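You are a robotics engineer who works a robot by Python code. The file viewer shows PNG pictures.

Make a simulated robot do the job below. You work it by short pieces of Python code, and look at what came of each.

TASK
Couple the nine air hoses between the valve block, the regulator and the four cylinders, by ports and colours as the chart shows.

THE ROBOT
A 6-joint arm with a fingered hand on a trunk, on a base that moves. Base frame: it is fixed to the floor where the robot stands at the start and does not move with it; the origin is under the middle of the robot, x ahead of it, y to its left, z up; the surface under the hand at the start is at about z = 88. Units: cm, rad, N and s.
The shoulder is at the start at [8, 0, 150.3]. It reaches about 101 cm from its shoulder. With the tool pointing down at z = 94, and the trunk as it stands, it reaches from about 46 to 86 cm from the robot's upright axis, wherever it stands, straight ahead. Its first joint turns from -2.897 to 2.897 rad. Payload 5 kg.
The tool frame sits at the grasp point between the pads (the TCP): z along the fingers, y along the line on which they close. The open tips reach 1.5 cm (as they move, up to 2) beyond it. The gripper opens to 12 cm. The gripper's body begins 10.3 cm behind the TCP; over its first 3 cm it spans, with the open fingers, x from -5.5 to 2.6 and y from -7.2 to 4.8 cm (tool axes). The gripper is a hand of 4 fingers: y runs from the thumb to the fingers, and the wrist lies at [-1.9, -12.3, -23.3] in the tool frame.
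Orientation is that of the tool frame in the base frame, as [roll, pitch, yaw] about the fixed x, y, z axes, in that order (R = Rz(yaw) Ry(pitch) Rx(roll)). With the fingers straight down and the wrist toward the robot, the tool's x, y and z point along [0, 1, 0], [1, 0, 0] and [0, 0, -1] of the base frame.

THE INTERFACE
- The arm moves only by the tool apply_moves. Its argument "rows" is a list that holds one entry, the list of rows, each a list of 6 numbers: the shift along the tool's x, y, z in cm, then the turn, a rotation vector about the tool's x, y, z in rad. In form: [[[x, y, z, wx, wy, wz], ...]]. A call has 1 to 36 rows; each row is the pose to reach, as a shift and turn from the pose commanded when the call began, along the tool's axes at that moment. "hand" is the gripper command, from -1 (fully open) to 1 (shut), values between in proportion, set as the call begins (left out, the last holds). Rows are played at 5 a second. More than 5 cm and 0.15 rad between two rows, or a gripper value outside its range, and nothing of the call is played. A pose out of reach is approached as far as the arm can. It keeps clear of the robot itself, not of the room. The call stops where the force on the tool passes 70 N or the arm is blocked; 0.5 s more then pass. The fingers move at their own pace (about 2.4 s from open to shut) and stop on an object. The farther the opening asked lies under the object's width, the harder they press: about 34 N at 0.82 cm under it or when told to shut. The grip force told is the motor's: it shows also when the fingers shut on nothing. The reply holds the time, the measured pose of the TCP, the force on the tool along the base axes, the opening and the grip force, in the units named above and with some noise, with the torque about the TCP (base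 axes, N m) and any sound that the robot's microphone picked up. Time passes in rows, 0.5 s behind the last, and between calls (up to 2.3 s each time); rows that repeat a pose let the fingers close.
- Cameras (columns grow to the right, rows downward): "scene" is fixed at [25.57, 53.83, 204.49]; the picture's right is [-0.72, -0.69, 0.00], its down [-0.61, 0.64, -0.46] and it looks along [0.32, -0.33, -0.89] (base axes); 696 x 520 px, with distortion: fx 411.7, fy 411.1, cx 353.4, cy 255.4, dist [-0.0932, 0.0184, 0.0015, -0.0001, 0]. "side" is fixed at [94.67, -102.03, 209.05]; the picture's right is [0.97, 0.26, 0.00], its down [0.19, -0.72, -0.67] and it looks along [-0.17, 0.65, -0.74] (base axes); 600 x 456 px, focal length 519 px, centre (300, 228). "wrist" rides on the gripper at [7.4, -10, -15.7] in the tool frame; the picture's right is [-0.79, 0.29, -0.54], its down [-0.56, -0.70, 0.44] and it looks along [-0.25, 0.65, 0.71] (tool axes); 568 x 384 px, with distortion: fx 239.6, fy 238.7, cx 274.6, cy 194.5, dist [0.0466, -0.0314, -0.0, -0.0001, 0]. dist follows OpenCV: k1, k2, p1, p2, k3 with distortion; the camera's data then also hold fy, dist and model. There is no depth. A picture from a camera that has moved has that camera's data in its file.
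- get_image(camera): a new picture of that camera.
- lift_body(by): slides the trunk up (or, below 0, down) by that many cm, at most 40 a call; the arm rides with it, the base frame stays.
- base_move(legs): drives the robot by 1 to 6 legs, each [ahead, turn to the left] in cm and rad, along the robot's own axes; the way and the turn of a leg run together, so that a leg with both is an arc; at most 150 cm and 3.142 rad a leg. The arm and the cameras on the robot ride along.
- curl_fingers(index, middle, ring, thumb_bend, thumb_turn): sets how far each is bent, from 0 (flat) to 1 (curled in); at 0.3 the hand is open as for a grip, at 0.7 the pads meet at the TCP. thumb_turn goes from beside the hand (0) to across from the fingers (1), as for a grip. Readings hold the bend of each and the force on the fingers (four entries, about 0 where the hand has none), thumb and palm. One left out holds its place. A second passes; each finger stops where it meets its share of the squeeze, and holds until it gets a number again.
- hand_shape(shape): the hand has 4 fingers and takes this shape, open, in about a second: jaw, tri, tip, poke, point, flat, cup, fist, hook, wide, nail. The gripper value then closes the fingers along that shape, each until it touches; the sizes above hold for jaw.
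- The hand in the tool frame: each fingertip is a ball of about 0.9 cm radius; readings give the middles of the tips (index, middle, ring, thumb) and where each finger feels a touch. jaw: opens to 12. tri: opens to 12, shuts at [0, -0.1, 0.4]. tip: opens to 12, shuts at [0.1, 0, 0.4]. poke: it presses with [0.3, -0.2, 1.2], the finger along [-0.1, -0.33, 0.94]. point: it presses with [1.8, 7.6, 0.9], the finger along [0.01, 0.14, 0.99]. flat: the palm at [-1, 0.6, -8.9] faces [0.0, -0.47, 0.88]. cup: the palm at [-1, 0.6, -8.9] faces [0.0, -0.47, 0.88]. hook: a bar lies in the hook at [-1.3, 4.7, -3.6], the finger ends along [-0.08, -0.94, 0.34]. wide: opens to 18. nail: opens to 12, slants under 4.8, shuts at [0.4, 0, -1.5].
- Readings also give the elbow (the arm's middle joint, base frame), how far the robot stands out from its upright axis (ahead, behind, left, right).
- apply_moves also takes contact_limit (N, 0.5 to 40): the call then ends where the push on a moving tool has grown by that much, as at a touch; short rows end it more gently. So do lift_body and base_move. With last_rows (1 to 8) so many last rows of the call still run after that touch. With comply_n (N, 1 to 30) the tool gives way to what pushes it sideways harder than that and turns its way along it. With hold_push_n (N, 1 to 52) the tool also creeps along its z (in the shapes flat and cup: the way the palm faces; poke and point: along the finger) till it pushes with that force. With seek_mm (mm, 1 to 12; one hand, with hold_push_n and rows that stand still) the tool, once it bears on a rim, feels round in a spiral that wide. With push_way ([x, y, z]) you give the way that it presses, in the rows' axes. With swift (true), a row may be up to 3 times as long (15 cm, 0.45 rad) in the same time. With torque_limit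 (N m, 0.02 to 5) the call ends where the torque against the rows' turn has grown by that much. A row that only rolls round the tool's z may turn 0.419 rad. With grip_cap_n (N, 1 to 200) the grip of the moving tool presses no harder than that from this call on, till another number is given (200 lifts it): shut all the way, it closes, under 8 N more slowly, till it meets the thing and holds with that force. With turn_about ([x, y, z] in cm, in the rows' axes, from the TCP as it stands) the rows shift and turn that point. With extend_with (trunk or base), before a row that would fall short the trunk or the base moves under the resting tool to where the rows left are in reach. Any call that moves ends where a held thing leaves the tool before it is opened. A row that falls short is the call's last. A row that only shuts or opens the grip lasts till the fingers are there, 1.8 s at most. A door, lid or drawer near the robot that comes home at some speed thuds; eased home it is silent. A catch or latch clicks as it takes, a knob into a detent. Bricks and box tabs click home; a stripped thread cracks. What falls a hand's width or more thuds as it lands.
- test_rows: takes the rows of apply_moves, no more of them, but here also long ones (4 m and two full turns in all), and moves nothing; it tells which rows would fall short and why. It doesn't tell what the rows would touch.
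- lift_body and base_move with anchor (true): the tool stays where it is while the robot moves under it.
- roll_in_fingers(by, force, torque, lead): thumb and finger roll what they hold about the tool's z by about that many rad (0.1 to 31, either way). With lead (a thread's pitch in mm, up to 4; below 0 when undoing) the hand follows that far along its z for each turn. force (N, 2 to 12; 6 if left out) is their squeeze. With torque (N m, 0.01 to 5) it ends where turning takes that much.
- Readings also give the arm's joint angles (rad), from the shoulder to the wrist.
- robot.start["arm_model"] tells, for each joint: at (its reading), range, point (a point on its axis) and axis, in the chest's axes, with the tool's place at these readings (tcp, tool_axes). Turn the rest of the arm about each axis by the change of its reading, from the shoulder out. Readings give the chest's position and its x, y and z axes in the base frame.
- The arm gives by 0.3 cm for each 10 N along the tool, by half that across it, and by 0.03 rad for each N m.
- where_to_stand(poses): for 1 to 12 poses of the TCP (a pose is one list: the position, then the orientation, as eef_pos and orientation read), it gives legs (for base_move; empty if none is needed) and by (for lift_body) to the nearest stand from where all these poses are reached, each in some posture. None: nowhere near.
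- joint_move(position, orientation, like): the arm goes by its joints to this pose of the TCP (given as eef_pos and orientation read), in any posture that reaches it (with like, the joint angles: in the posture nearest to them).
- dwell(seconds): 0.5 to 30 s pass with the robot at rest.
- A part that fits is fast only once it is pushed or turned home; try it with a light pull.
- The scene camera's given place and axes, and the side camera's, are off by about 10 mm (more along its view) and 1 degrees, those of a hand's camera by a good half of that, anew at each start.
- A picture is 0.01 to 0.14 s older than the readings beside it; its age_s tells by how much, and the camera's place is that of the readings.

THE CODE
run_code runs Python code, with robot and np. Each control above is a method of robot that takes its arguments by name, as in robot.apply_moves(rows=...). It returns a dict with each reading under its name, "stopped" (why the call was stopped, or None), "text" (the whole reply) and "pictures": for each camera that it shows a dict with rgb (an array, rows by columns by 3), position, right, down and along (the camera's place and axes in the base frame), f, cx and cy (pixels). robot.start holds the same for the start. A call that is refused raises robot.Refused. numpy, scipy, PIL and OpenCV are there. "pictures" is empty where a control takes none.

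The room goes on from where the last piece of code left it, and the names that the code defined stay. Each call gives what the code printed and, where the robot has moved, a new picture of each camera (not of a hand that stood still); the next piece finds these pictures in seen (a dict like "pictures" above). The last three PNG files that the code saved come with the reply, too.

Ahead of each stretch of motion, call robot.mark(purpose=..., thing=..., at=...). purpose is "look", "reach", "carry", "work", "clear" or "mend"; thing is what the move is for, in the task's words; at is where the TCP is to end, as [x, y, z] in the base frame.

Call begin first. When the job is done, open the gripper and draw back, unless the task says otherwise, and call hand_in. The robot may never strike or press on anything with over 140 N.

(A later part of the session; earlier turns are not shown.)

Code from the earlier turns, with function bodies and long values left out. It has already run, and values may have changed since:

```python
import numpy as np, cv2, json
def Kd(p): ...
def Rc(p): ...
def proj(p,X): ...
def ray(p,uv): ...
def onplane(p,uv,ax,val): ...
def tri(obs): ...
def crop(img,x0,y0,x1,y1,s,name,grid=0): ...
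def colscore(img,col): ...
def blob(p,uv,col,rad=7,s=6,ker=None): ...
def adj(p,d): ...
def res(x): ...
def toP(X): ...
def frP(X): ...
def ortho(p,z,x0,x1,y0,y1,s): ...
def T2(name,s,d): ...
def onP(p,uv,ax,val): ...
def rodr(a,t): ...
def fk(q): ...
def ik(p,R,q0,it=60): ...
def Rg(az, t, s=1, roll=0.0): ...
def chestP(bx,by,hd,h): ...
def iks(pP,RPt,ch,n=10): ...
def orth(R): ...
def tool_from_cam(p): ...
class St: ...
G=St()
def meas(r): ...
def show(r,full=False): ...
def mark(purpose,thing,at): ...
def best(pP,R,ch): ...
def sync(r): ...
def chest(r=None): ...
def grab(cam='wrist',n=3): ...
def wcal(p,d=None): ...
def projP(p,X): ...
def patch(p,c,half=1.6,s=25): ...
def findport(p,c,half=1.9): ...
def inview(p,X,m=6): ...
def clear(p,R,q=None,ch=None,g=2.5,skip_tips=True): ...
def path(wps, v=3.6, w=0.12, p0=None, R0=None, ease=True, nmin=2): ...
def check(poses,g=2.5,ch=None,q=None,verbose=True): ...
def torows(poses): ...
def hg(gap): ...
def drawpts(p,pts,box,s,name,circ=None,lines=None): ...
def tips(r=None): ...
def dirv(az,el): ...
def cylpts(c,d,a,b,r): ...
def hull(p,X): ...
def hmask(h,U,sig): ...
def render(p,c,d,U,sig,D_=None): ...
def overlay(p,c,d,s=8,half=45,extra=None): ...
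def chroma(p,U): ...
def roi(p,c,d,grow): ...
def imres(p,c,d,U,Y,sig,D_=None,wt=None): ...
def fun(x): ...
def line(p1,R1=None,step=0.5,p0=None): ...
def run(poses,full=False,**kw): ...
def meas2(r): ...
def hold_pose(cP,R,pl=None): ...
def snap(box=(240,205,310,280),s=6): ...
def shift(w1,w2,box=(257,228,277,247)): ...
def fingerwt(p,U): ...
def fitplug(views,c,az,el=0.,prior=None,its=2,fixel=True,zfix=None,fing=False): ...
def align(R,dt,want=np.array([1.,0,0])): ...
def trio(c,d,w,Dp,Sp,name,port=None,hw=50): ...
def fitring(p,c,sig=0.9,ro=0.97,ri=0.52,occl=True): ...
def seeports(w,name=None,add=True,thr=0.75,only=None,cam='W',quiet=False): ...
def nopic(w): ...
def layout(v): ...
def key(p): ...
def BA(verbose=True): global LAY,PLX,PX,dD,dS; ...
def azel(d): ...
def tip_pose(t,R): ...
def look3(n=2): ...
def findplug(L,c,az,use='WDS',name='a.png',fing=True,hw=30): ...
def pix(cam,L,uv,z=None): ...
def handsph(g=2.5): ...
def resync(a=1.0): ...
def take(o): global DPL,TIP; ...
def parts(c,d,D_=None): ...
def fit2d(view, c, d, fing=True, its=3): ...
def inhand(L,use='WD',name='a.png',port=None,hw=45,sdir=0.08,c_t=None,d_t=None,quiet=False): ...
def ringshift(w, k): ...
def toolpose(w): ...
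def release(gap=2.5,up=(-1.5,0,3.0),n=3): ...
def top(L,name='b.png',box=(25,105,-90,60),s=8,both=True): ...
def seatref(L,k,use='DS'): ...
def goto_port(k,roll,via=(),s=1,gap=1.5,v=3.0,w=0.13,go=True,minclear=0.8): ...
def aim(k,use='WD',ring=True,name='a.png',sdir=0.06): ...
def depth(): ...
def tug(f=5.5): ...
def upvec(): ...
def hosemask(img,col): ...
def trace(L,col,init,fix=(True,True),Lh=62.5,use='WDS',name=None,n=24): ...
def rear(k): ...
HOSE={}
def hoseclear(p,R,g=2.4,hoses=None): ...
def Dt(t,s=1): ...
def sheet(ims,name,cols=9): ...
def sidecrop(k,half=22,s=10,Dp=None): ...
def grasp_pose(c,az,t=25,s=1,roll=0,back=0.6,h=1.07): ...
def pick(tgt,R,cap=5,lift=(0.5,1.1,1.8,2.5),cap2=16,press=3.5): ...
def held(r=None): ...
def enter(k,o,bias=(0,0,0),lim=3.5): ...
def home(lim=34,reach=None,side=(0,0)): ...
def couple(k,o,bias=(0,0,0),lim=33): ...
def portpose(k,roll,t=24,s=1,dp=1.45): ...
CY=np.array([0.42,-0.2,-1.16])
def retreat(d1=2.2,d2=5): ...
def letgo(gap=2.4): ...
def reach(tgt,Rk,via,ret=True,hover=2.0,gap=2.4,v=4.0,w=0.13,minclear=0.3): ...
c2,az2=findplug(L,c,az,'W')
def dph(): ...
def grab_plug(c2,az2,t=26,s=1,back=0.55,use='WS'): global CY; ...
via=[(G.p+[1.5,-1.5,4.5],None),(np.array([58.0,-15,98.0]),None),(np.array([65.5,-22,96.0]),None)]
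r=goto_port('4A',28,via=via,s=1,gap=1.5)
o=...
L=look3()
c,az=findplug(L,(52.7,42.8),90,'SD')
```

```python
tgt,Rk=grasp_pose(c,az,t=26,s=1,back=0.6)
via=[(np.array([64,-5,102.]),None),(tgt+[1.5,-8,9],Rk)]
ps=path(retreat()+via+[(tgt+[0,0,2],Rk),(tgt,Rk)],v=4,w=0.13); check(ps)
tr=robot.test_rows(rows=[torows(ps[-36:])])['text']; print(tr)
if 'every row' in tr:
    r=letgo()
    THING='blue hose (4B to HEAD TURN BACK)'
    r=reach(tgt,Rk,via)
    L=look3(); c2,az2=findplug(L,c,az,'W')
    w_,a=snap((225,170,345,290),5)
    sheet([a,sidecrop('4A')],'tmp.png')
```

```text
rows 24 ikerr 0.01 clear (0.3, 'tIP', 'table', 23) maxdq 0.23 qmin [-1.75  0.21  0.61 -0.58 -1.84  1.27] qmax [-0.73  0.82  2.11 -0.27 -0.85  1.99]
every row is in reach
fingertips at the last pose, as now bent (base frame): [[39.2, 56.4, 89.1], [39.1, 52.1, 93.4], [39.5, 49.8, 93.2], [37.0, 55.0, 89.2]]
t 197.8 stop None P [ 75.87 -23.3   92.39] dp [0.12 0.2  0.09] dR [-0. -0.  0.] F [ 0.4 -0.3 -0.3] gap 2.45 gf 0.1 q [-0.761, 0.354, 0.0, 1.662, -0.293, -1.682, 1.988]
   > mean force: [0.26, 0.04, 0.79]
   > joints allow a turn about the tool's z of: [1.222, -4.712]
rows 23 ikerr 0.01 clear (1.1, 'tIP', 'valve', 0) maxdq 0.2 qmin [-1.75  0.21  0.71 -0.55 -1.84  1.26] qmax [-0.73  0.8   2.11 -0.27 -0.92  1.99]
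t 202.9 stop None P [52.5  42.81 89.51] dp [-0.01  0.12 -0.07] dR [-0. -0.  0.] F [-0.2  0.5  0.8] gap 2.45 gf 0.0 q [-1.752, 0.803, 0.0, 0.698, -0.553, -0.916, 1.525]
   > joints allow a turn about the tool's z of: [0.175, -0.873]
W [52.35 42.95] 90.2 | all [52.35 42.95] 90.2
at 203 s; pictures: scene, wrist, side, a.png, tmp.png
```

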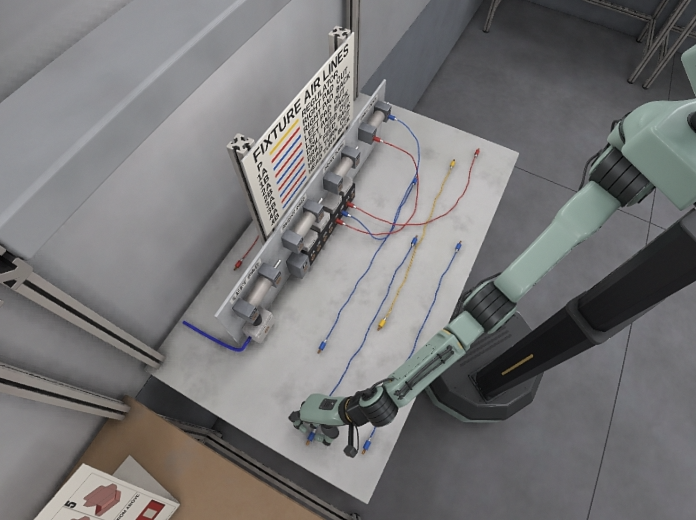

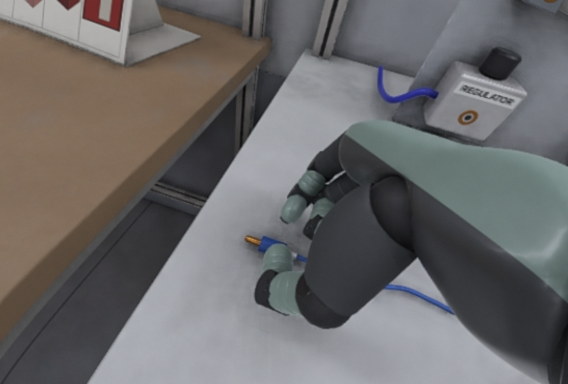

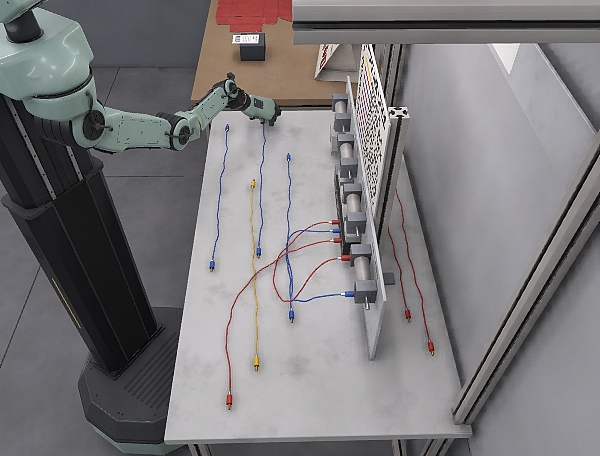

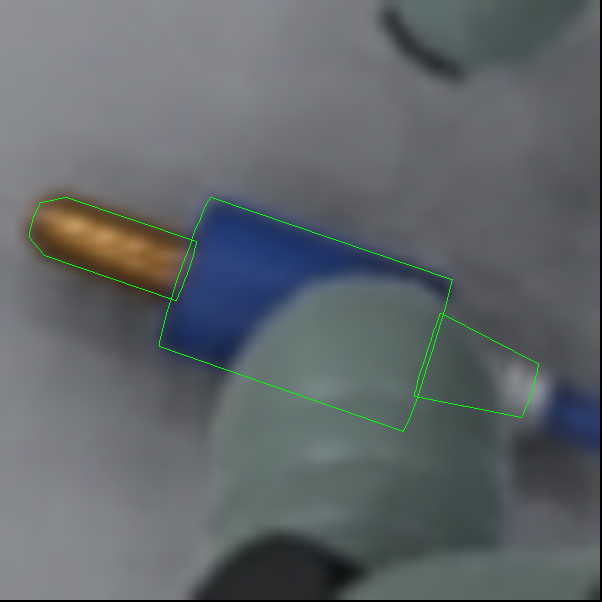

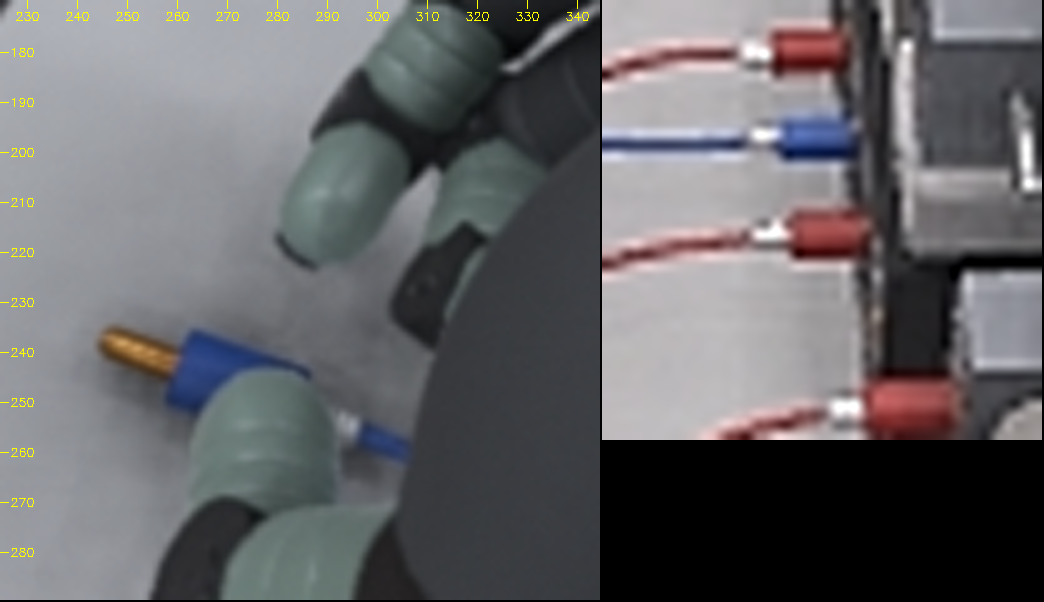

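```python
L,o=grab_plug(c2,az2)
via=[(G.p+[2.0,-2.5,4],None),(np.array([62.0,22,98.5]),Rg(35,27,1,12)),(np.array([65.0,-8,100.0]),Rg(0,27,1,24)),(np.array([66.0,-23,98.0]),None)]
r=goto_port('4B',28,via=via,s=1,gap=1.5,go=False)
```

```text
t 204.0 stop None P [52.6  42.78 87.93] dp [0.24 0.19 0.1 ] dR [ 0.   -0.   -0.01] F [ 0.5  0.3 -0.3] gap 2.45 gf 0.0 q [-1.754, 0.815, 0.0, 0.625, -0.581, -0.864, 1.571]
   > joints allow a turn about the tool's z of: [0.175, -0.698]
t 205.2 stop None P [52.47 42.8  87.43] dp [0. 0. 0.] dR [0. 0. 0.] F [ 0.3 -0.3  3.7] gap 2.5 gf 0.1 q [-1.752, 0.827, 0.0, 0.585, -0.593, -0.841, 1.59]
   > mean force: [-0.31, -0.38, 1.72]
   > touch: [-, -, -, [-0.3, -2.41, -0.74]]
   > joints allow a turn about the tool's z of: [0.175, -0.698]
   tips [54.7  42.57 88.97 50.26 42.29 89.01]
t 206.9 stop None P [52.4  42.66 87.4 ] dp [0. 0. 0.] dR [0. 0. 0.] F [-0.8 -0.6  3.3] gap 0.84 gf 5.5 q [-1.752, 0.824, 0.0, 0.59, -0.593, -0.843, 1.588]
   > mean force: [-0.86, 0.11, 3.03]
   > touch: [[0.39, 0.46, -1.25], -, -, [0.13, -1.04, -1.28]]
   > joints allow a turn about the tool's z of: [0.175, -0.698]
t 208.1 stop None P [52.52 42.69 89.79] dp [ 0.11  0.03 -0.11] dR [ 0.   -0.   -0.01] F [ 0.4 -1.5 -0.9] gap 0.63 gf 7.1 q [-1.752, 0.796, 0.0, 0.717, -0.55, -0.927, 1.52]
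   > touch: [[0.37, 0.27, -1.23], -, -, [0.23, -0.94, -1.41]]
   > joints allow a turn about the tool's z of: [0.349, -0.873]
   finger forces [5.2, 0.0, 0.1, 0.0, 5.5, 0.1] tips [0.55, 1.1, -1.59] [0.27, -1.63, -1.67]
WS az,el [92.  -3.1] tip [52.26 45.32 90.76] tool c [ 0.7  -0.21 -0.9 ] res 0.7 
TIP [ 2.83 -0.3   0.29] DPL [ 0.87 -0.04  0.49] t 29.1
rows 30 ikerr 1.14 clear (3.4, 'tIP', 'table', 0) maxdq 0.11 qmin [-1.75  0.18  0.72 -0.58 -2.01  1.52] qmax [-0.69  0.8   2.07 -0.25 -0.93  2.11]
final clearance (0.5, 'tIP', 'valve')
rows 1 ikerr 0.0 clear (-0.3, 'tIP', 'valve', 0) maxdq 0.13 qmin [-0.69  0.27  1.66 -0.25 -1.69  1.9 ] qmax [-0.68  0.35  1.79 -0.25 -1.65  1.9 ]
NOT MOVED
at 208 s; pictures: scene, wrist, side, a.png
```

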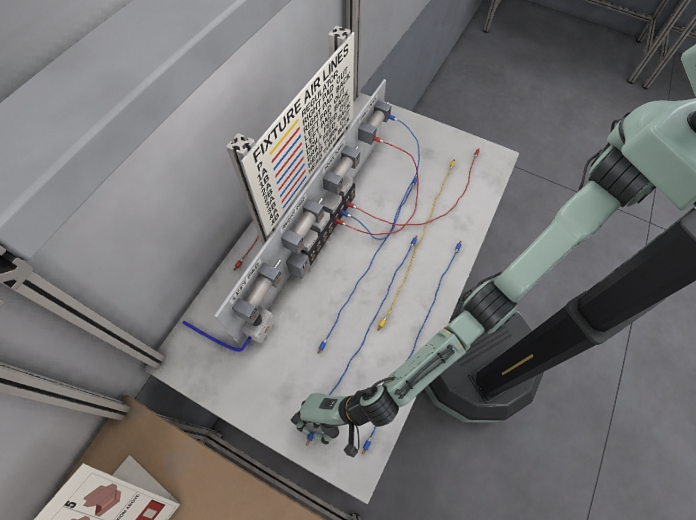

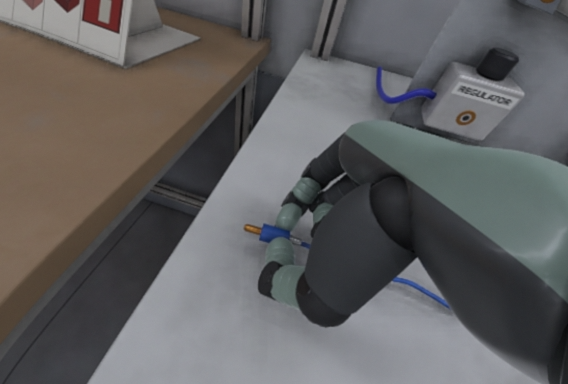

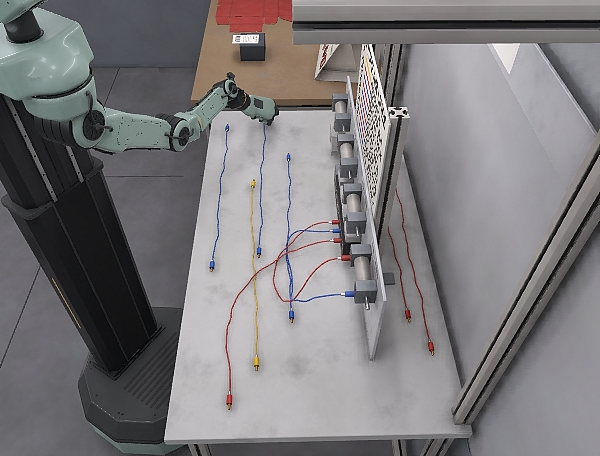

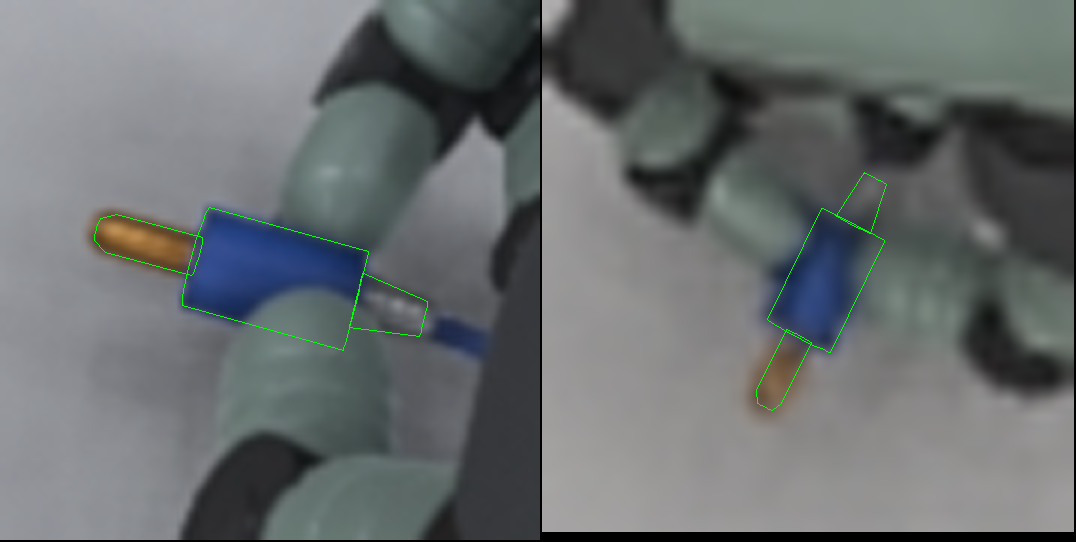

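```python
via=[(G.p+[3.0,-2.0,4],None),(np.array([63.0,24,98.0]),Rg(50,27,1,12)),(np.array([66.0,-8,99.5]),Rg(16,27,1,24)),(np.array([66.5,-23,97.5]),None)]
r=goto_port('4B',28,via=via,s=1,gap=1.5)
if r: L,o=aim('4B'); top(L,'b.png',box=(25,105,-90,60),s=8)
```

```text
rows 30 ikerr 0.02 clear (3.3, 'tIP', 'table', 0) maxdq 0.09 qmin [-1.75  0.18  0.72 -0.55 -1.93  1.52] qmax [-0.69  0.8   2.07 -0.25 -0.93  1.9 ]
final clearance (0.5, 'tIP', 'valve')
rows 1 ikerr 0.0 clear (-0.3, 'tIP', 'valve', 0) maxdq 0.13 qmin [-0.69  0.27  1.66 -0.25 -1.69  1.9 ] qmax [-0.68  0.35  1.79 -0.25 -1.65  1.9 ]
t 214.6 stop None P [ 73.15 -27.16  92.43] dp [ 0.17 -0.01 -0.01] dR [-0.    0.    0.01] F [-0.5  0.4  0.5] gap 0.49 gf 7.5 q [-0.684, 0.278, 0.0, 1.777, -0.253, -1.689, 1.892]
   > touch: [[0.41, 0.41, -1.22], -, -, [0.31, -0.73, -1.43]]
   > joints allow a turn about the tool's z of: [0.698, -4.363]
ring 4B shift [ 0.    0.09 -0.01] [32.75  0.82  1.  ]
W az,el [-1.6 -0.1] tip [ 76.07 -27.62  93.64] tool c [ 0.87 -0.28 -0.86] res 0.7 ('tip-port', array([-1.03, -0.11,  0.11]))
WD az,el [-1.6  0.4] tip [ 76.07 -27.61  93.71] tool c [ 0.89 -0.3  -0.89] res 0.7 ('tip-port', array([-1.03, -0.11,  0.18]))
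at 215 s; pictures: scene, wrist, side, a.png, b.png
```

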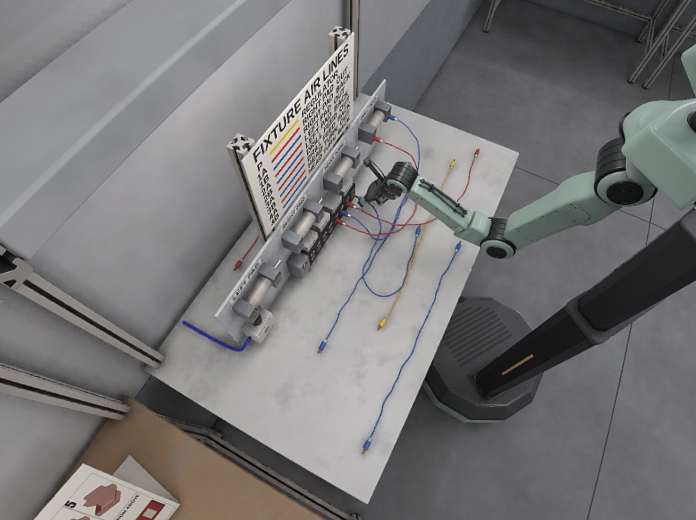

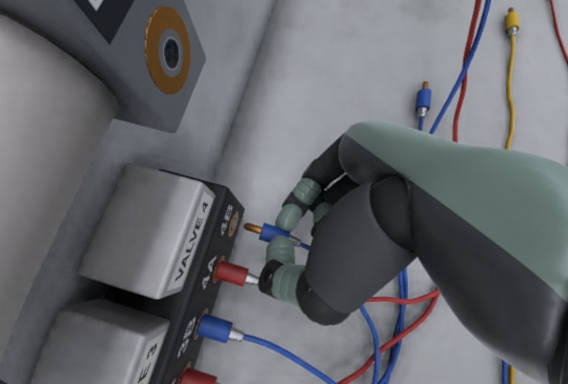

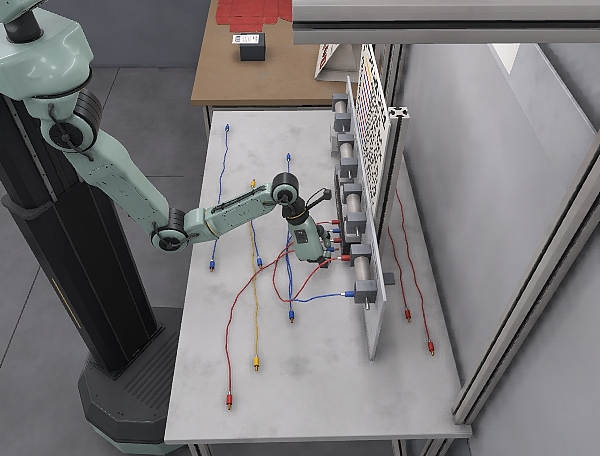

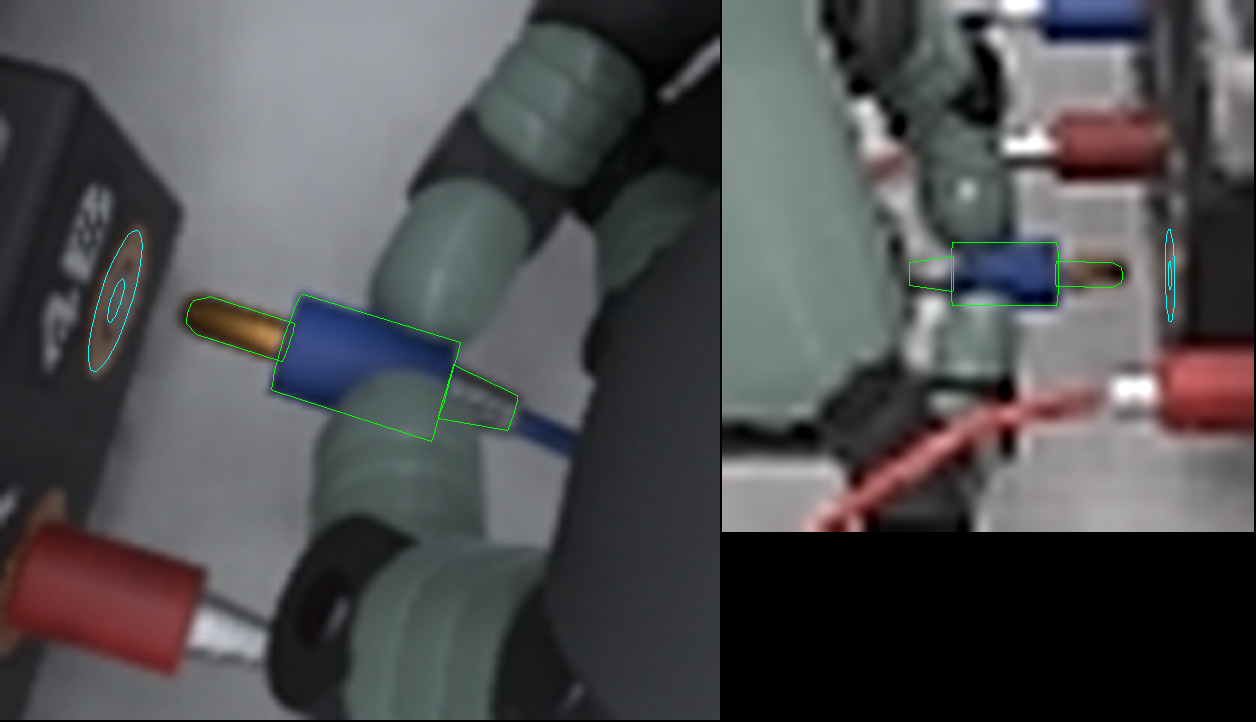

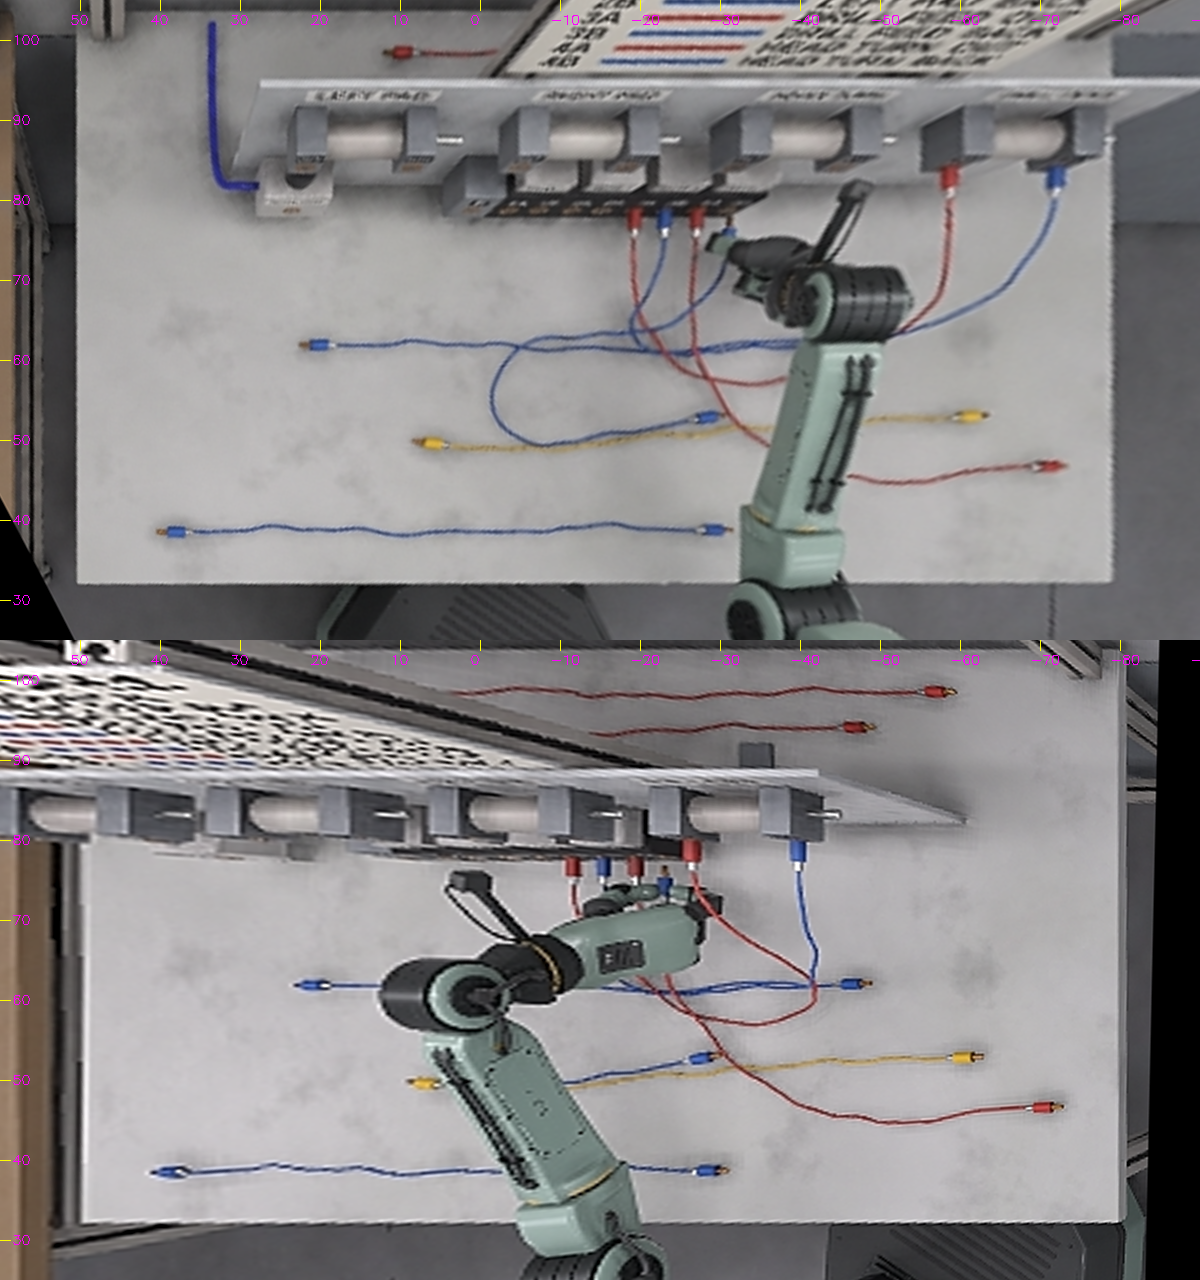

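```python
ok=couple('4B',o,bias=(0,0,0.05))
L=look3(); top(L,'b.png',box=(35,85,-80,10),s=13)
c,az=findplug(L,(46.7,-70),-90,'SD')
```

```text
TIP [ 3.05 -0.33  0.24] DPL [ 0.88 -0.01  0.47] t 27.8
t 217.0 stop stopped in row 10: the force on the tool changed by as much as was asked; the commanded pose now lies on the row's line, as far along as the tool got P [ 74.65 -27.    92.41] dp [0.   0.2  0.03] dR [-0.   -0.01 -0.  ] F [ 0.  -0.3 -0.2] gap 0.52 gf 17.0 q [-0.677, 0.307, 0.0, 1.728, -0.243, -1.662, 1.869]
   > touch: [[0.33, 0.37, -1.09], -, -, [0.47, -0.86, -1.2]]
   > joints allow a turn about the tool's z of: [0.698, -4.538]
   > stopped in row 10: the force on the tool changed by as much as was asked; the commanded pose now lies on the row's line, as far along as the tool got
   finger forces [14.2, 0.0, 0.0, 0.0, 14.0, 0.0]
   depth 0.48
   depth 0.48
t 219.9 stop None P [ 75.97 -26.92  92.3 ] dp [-1.28  0.27 -0.08] dR [-0.   -0.   -0.01] F [-29.    1.8   0.8] gap 0.51 gf 33.8 q [-0.674, 0.349, 0.0, 1.66, -0.241, -1.648, 1.873]
   > touch: [[0.49, 0.48, -0.89], -, -, [0.3, -0.82, -1.22]]
   > joints allow a turn about the tool's z of: [1.396, -4.538]
   > heard: snap
   depth 1.8
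   finger forces [35.5, 0.0, 0.0, 0.0, 34.6, 0.1]
SNAP True
t 221.0 stop None P [ 75.79 -26.88  92.39] dp [0.23 0.32 0.01] dR [-0. -0.  0.] F [ 3.4 -1.4  0.5] gap 0.39 gf 34.3 q [-0.675, 0.335, 0.0, 1.689, -0.239, -1.655, 1.864]
   > touch: [[0.51, 0.54, -1.0], -, -, [0.39, -0.81, -1.14]]
   > joints allow a turn about the tool's z of: [0.873, -4.538]
   depth 1.63
pull 3.4
S [ 46.73 -70.56] -87.0 | D [ 46.69 -70.53] -87.9 | all [ 46.69 -70.53] -87.8
at 221 s; pictures: scene, wrist, side, tmp.png, b.png, a.png
```

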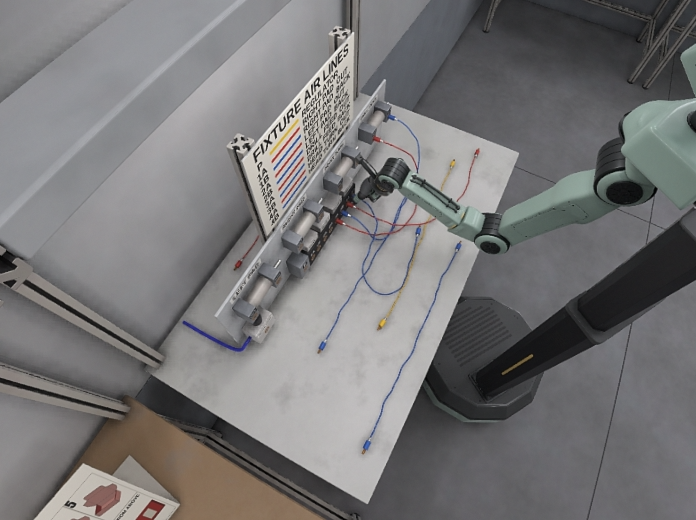

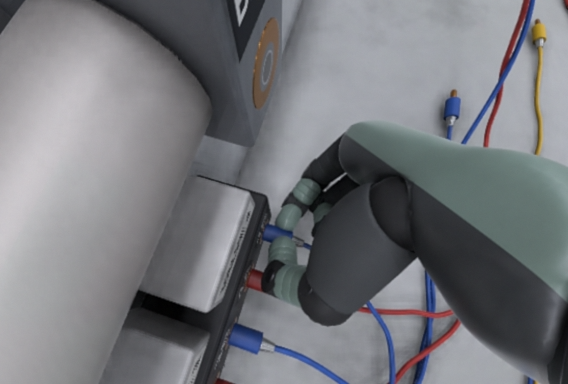

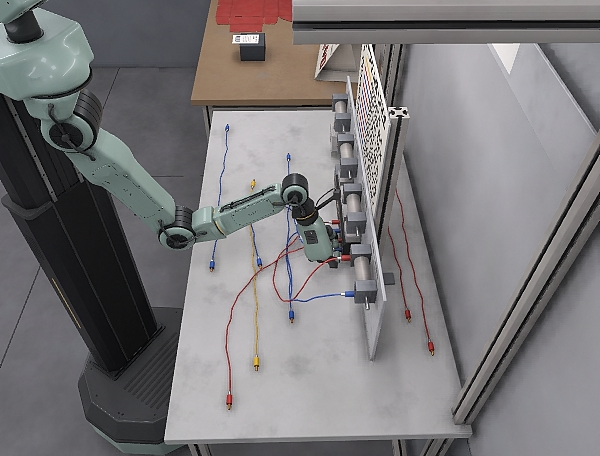

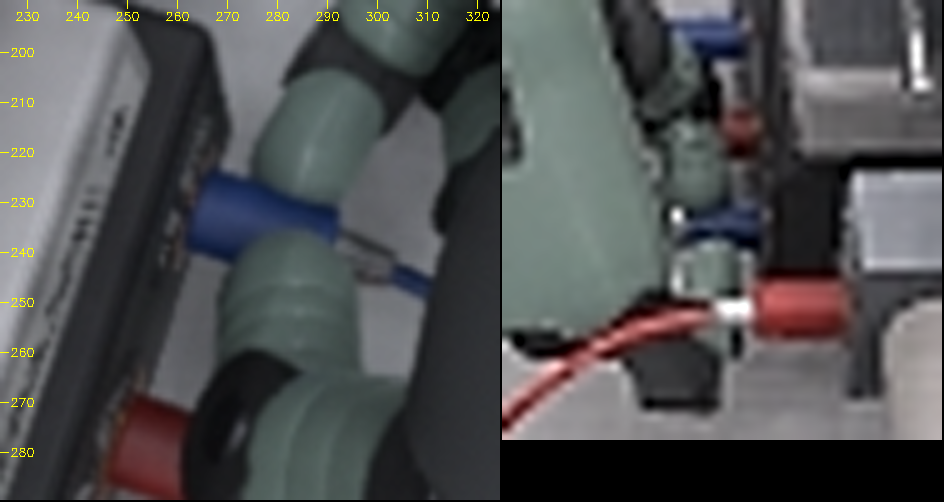

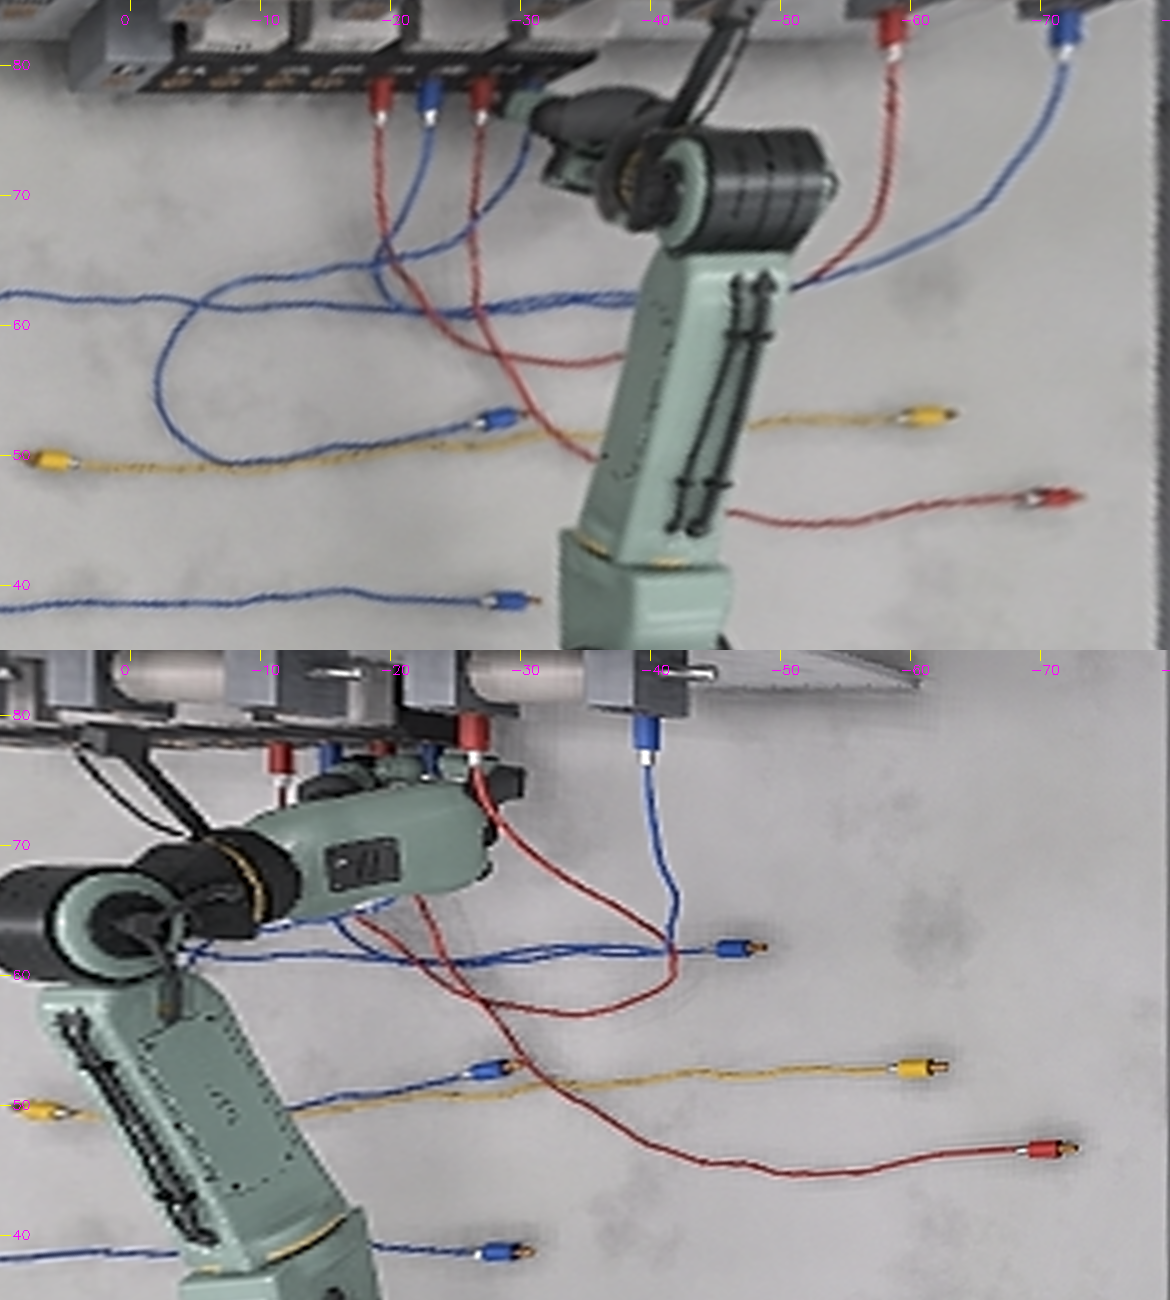

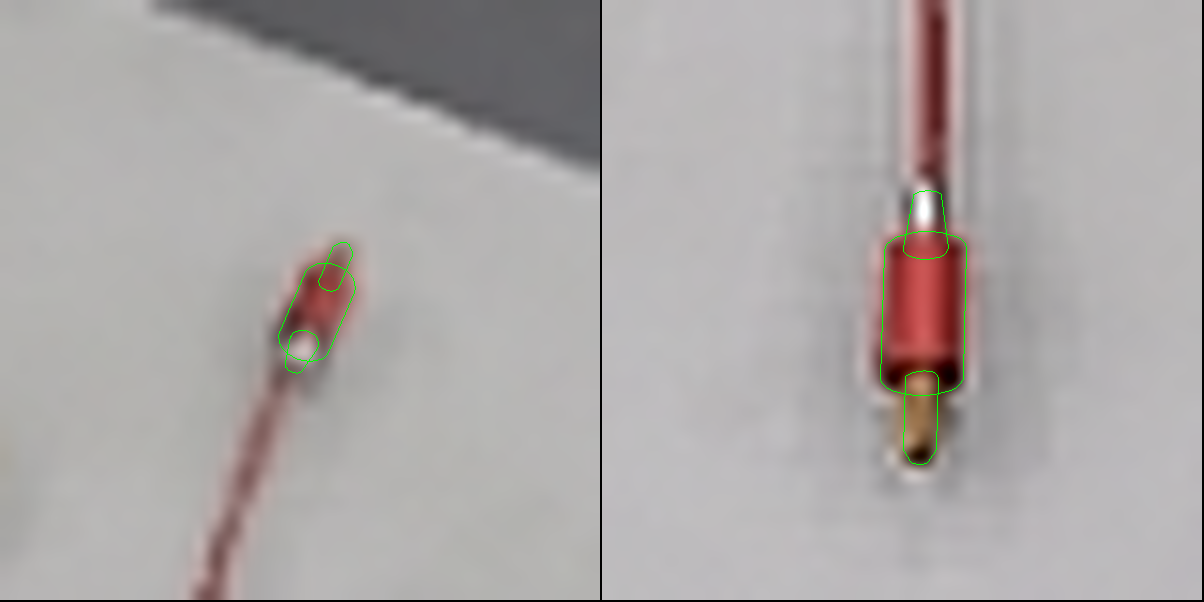

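```python
cR,azR=c,az
c,az=findplug(L,(52.9,-28),-80,'SD',hw=30)
ch=chest()
for h in (141.4,146,151):
    chh=(np.r_[ch[0][:2],h],ch[1]); print('h',h)
    for nm,cc,a_ in (('B3b',c,az),('R2b',cR,azR)):
        for s in (1,-1):
            p,R=grasp_pose(np.array(cc),a_,27,s); print('  ',nm,s,best(p,R,chh))
    for k in ('HTb','HTo'):
        for s in (1,-1):
            p,R=portpose(k,0,27,s); p2,_=portpose(k,0,27,s,dp=-4); b1,b2=best(p,R,chh),best(p2,R,chh); print('  ',k,s,b1 and b1[0],b2 and b2[0])
for t in (22,25,28,31): print(t,[(ro,clear(*portpose('HTb',ro,t,-1),g=0.8)) for ro in (-10,0,10,20)])
a=crop(L[1]['rgb'],240,235,290,285,14,'tmp.png',10); b=crop(L[2]['rgb'],395,210,445,260,14,'tmp.png',10); sheet([a,b],'tmp.png')
```

```text
S [ 52.77 -28.  ] -76.4 | D [ 52.74 -28.01] -77.5 | all [ 52.75 -28.01] -76.8
h 141.4
   B3b 1 None
   B3b -1 (array([-0.86, -0.28,  2.21, -0.41, -1.27, -0.14]), 'elbow', array([  7., -31., 101.]))
   R2b 1 (array([-0.03,  0.37,  1.39, -0.78, -2.  ,  2.45]), 'elbow', array([ 30., -39., 105.]))
   R2b -1 (array([ 0.44,  0.04,  1.9 ,  0.38, -1.26, -1.22]), 'elbow', array([ 17., -34., 101.]))
   HTb 1 [-0.81  0.47  1.8  -0.77 -1.87  1.56] [-0.83  0.37  1.98 -0.8  -1.93  1.51]
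   HTb -1 [-0.35  0.6   1.64  0.78 -1.86 -1.59] [-0.32  0.49  1.84  0.81 -1.94 -1.54]
   HTo 1 [-1.01  0.55  1.67 -0.84 -1.94  1.72] None
   HTo -1 [-0.55  0.57  1.71  0.68 -1.77 -1.45] [-0.55  0.46  1.9   0.7  -1.85 -1.4 ]
h 146
   B3b 1 None
   B3b -1 (array([-0.86, -0.3 ,  2.09, -0.44, -1.14, -0.07]), 'elbow', array([  6., -32., 106.]))
   R2b 1 (array([-0.03,  0.37,  1.26, -0.74, -1.91,  2.55]), 'elbow', array([ 30., -39., 109.]))
   R2b -1 (array([ 0.44,  0.02,  1.78,  0.4 , -1.13, -1.27]), 'elbow', array([ 17., -33., 105.]))
   HTb 1 [-0.81  0.42  1.74 -0.75 -1.78  1.64] [-0.83  0.3   1.93 -0.77 -1.85  1.61]
   HTb -1 [-0.35  0.55  1.59  0.76 -1.78 -1.67] [-0.32  0.43  1.79  0.78 -1.86 -1.63]
   HTo 1 [-1.01  0.49  1.61 -0.82 -1.86  1.81] [-1.06  0.39  1.79 -0.85 -1.94  1.77]
   HTo -1 [-0.55  0.51  1.66  0.67 -1.69 -1.52] [-0.55  0.4   1.85  0.68 -1.76 -1.47]
h 151
   B3b 1 None
   B3b -1 (array([-0.86, -0.3 ,  1.95, -0.47, -1.01, -0.  ]), 'elbow', array([  6., -32., 111.]))
   R2b 1 (array([-0.03,  0.39,  1.08, -0.71, -1.79,  2.66]), 'elbow', array([ 30., -40., 115.]))
   R2b -1 (array([ 0.44,  0.02,  1.64,  0.43, -1.  , -1.34]), 'elbow', array([ 16., -33., 110.]))
   HTb 1 [-0.81  0.37  1.66 -0.73 -1.69  1.73] [-0.83  0.25  1.84 -0.75 -1.75  1.7 ]
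   HTb -1 [-0.35  0.5   1.52  0.74 -1.69 -1.76] [-0.32  0.38  1.72  0.76 -1.76 -1.72]
   HTo 1 [-1.01  0.45  1.53 -0.79 -1.78  1.9 ] [-1.06  0.34  1.71 -0.82 -1.85  1.88]
   HTo -1 [-0.55  0.46  1.58  0.66 -1.59 -1.6 ] [-0.55  0.34  1.78  0.67 -1.65 -1.55]
22 [(-10, (-0.8, 'rPIP', 'cylHT')), (0, (-0.4, 'rDIP', 'cylHT')), (10, (-0.3, 'rDIP', 'cylHT')), (20, (-0.3, 'rDIP', 'cylHT'))]
25 [(-10, (-0.7, 'rPIP', 'cylHT')), (0, (-0.3, 'rDIP', 'cylHT')), (10, (-0.1, 'rDIP', 'cylHT')), (20, (-0.1, 'rDIP', 'cylHT'))]
28 [(-10, (-0.5, 'rPIP', 'cylHT')), (0, (-0.2, 'rDIP', 'cylHT')), (10, (-0.0, 'rDIP', 'cylHT')), (20, (-0.0, 'rDIP', 'cylHT'))]
31 [(-10, (-0.2, 'rDIP', 'cylHT')), (0, (0.0, 'rDIP', 'cylHT')), (10, (0.1, 'rDIP', 'cylHT')), (20, (0.1, 'rDIP', 'cylHT'))]
at 221 s; pictures: a.png, tmp.png
```

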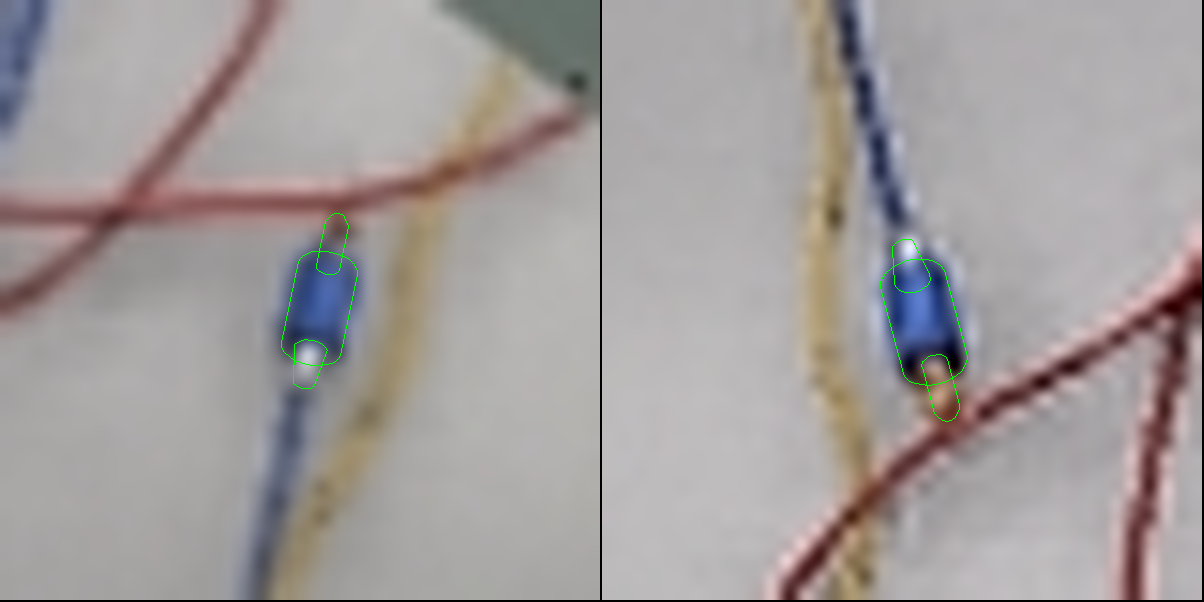

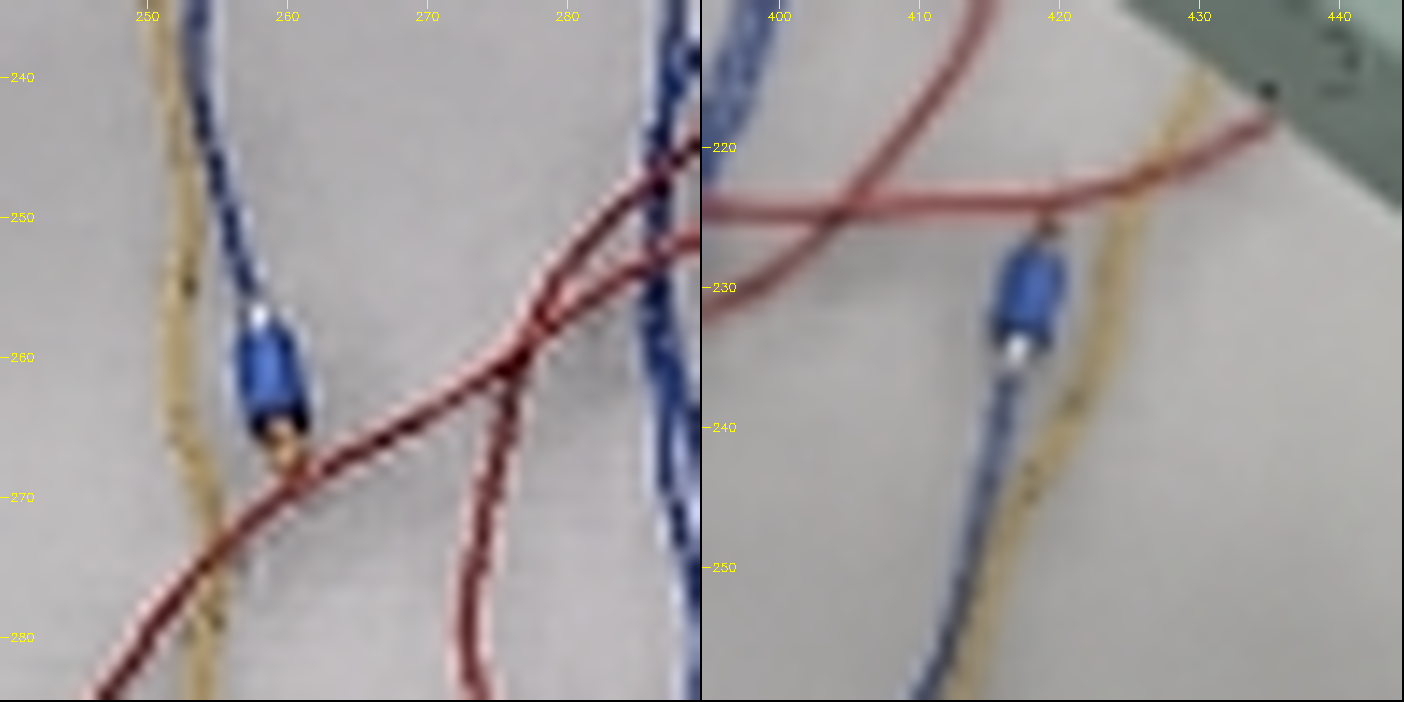

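```python
HOSE['3A']=trace(L,'red',HOSE['3A'],use='DS') if False else HOSE['3A']
tgt,Rk=grasp_pose(c,az,t=28,s=-1,roll=-2,back=0.6)
via=[(np.array([63,-25,101.]),None),(tgt+[0,2.5,8],Rk)]
ps=path(retreat()+via+[(tgt+[0,0,2.2],Rk),(tgt,Rk)],v=4,w=0.13); check(ps)
for p,R in ps[::2]: print(p.round(1),hoseclear(p,R)[0])
tr=robot.test_rows(rows=[torows(ps[-36:])])['text']; print(tr)
if 'every row' in tr:
    r=letgo()
    r=reach(tgt,Rk,via,hover=2.4,gap=2.1)
    L=look3(); c2,az2=findplug(L,c,az,'WD')
    w_,a=snap((205,170,345,310),5)
    sheet([a,sidecrop('4B')],'tmp.png')
```

```text
rows 22 ikerr 0.0 clear (0.2, 'iDIP', 'table', 21) maxdq 0.14 qmin [-0.96 -0.26  1.69 -0.5  -1.86 -0.2 ] qmax [-0.65  0.34  2.38 -0.23 -1.31  1.86]
[ 74.9 -27.8  93.4] (7.5, '3A', 'palm', [69.0, -43.0, 106.0])
[ 72.8 -28.7  95.6] (6.0, '3A', 'palm', [69.0, -43.0, 106.0])
[ 70.6 -28.7  97.1] (6.2, '3A', 'iMCP', [72.0, -42.0, 107.0])
[ 68.2 -27.5  98.9] (8.3, '3A', 'edge1', [68.0, -43.0, 106.0])
[ 65.8 -25.9 100.3] (10.3, '3A', 'tIP', [66.0, -19.0, 92.0])
[ 63.3 -25.  101. ] (11.1, '3A', 'ttip', [65.0, -20.0, 91.0])
[ 60.3 -25.  100.7] (11.2, '3A', 'itip', [64.0, -21.0, 91.0])
[ 56.8 -25.2  99.8] (10.8, '3A', 'iDIP', [64.0, -22.0, 90.0])
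[ 53.9 -25.5  98.2] (9.8, '3A', 'iDIP', [62.0, -24.0, 90.0])
[ 52.8 -26.1  95.7] (7.8, '3A', 'iDIP', [61.0, -25.0, 89.0])
[ 52.8 -28.5  89.3] (2.4, '3A', 'iDIP', [59.0, -27.0, 89.0])
every row is in reach
fingertips at the last pose, as now bent (base frame): [[59.1, -10.4, 88.8], [57.6, -9.8, 94.6], [58.2, -11.3, 96.3], [57.1, -11.7, 89.3]]
t 222.1 stop None P [ 75.64 -26.92  92.16] dp [-0.03  0.28 -0.22] dR [-0. -0.  0.] F [0.1 0.5 0.8] gap 2.65 gf 0.0 q [-0.674, 0.333, 0.0, 1.689, -0.239, -1.655, 1.862]
   > mean force: [0.69, -0.53, 0.99]
   > joints allow a turn about the tool's z of: [0.873, -4.538]
rows 22 ikerr 0.0 clear (1.4, 'tIP', 'valve', 0) maxdq 0.14 qmin [-0.96 -0.24  1.69 -0.5  -1.87 -0.19] qmax [-0.65  0.33  2.38 -0.23 -1.38  1.86]
t 226.9 stop None P [ 52.74 -28.28  90.26] dp [-0.08  0.17 -0.1 ] dR [-0. -0. -0.] F [-1.  0.  0.] gap 2.03 gf 0.1 q [-0.88, -0.241, 0.0, 2.258, -0.431, -1.382, -0.176]
   > joints allow a turn about the tool's z of: [1.571, -1.222]
W [ 52.8  -28.05] -77.5 | D [ 52.75 -28.06] -77.7 | all [ 52.8  -28.05] -77.6
at 227 s; pictures: scene, wrist, side, a.png, tmp.png
```

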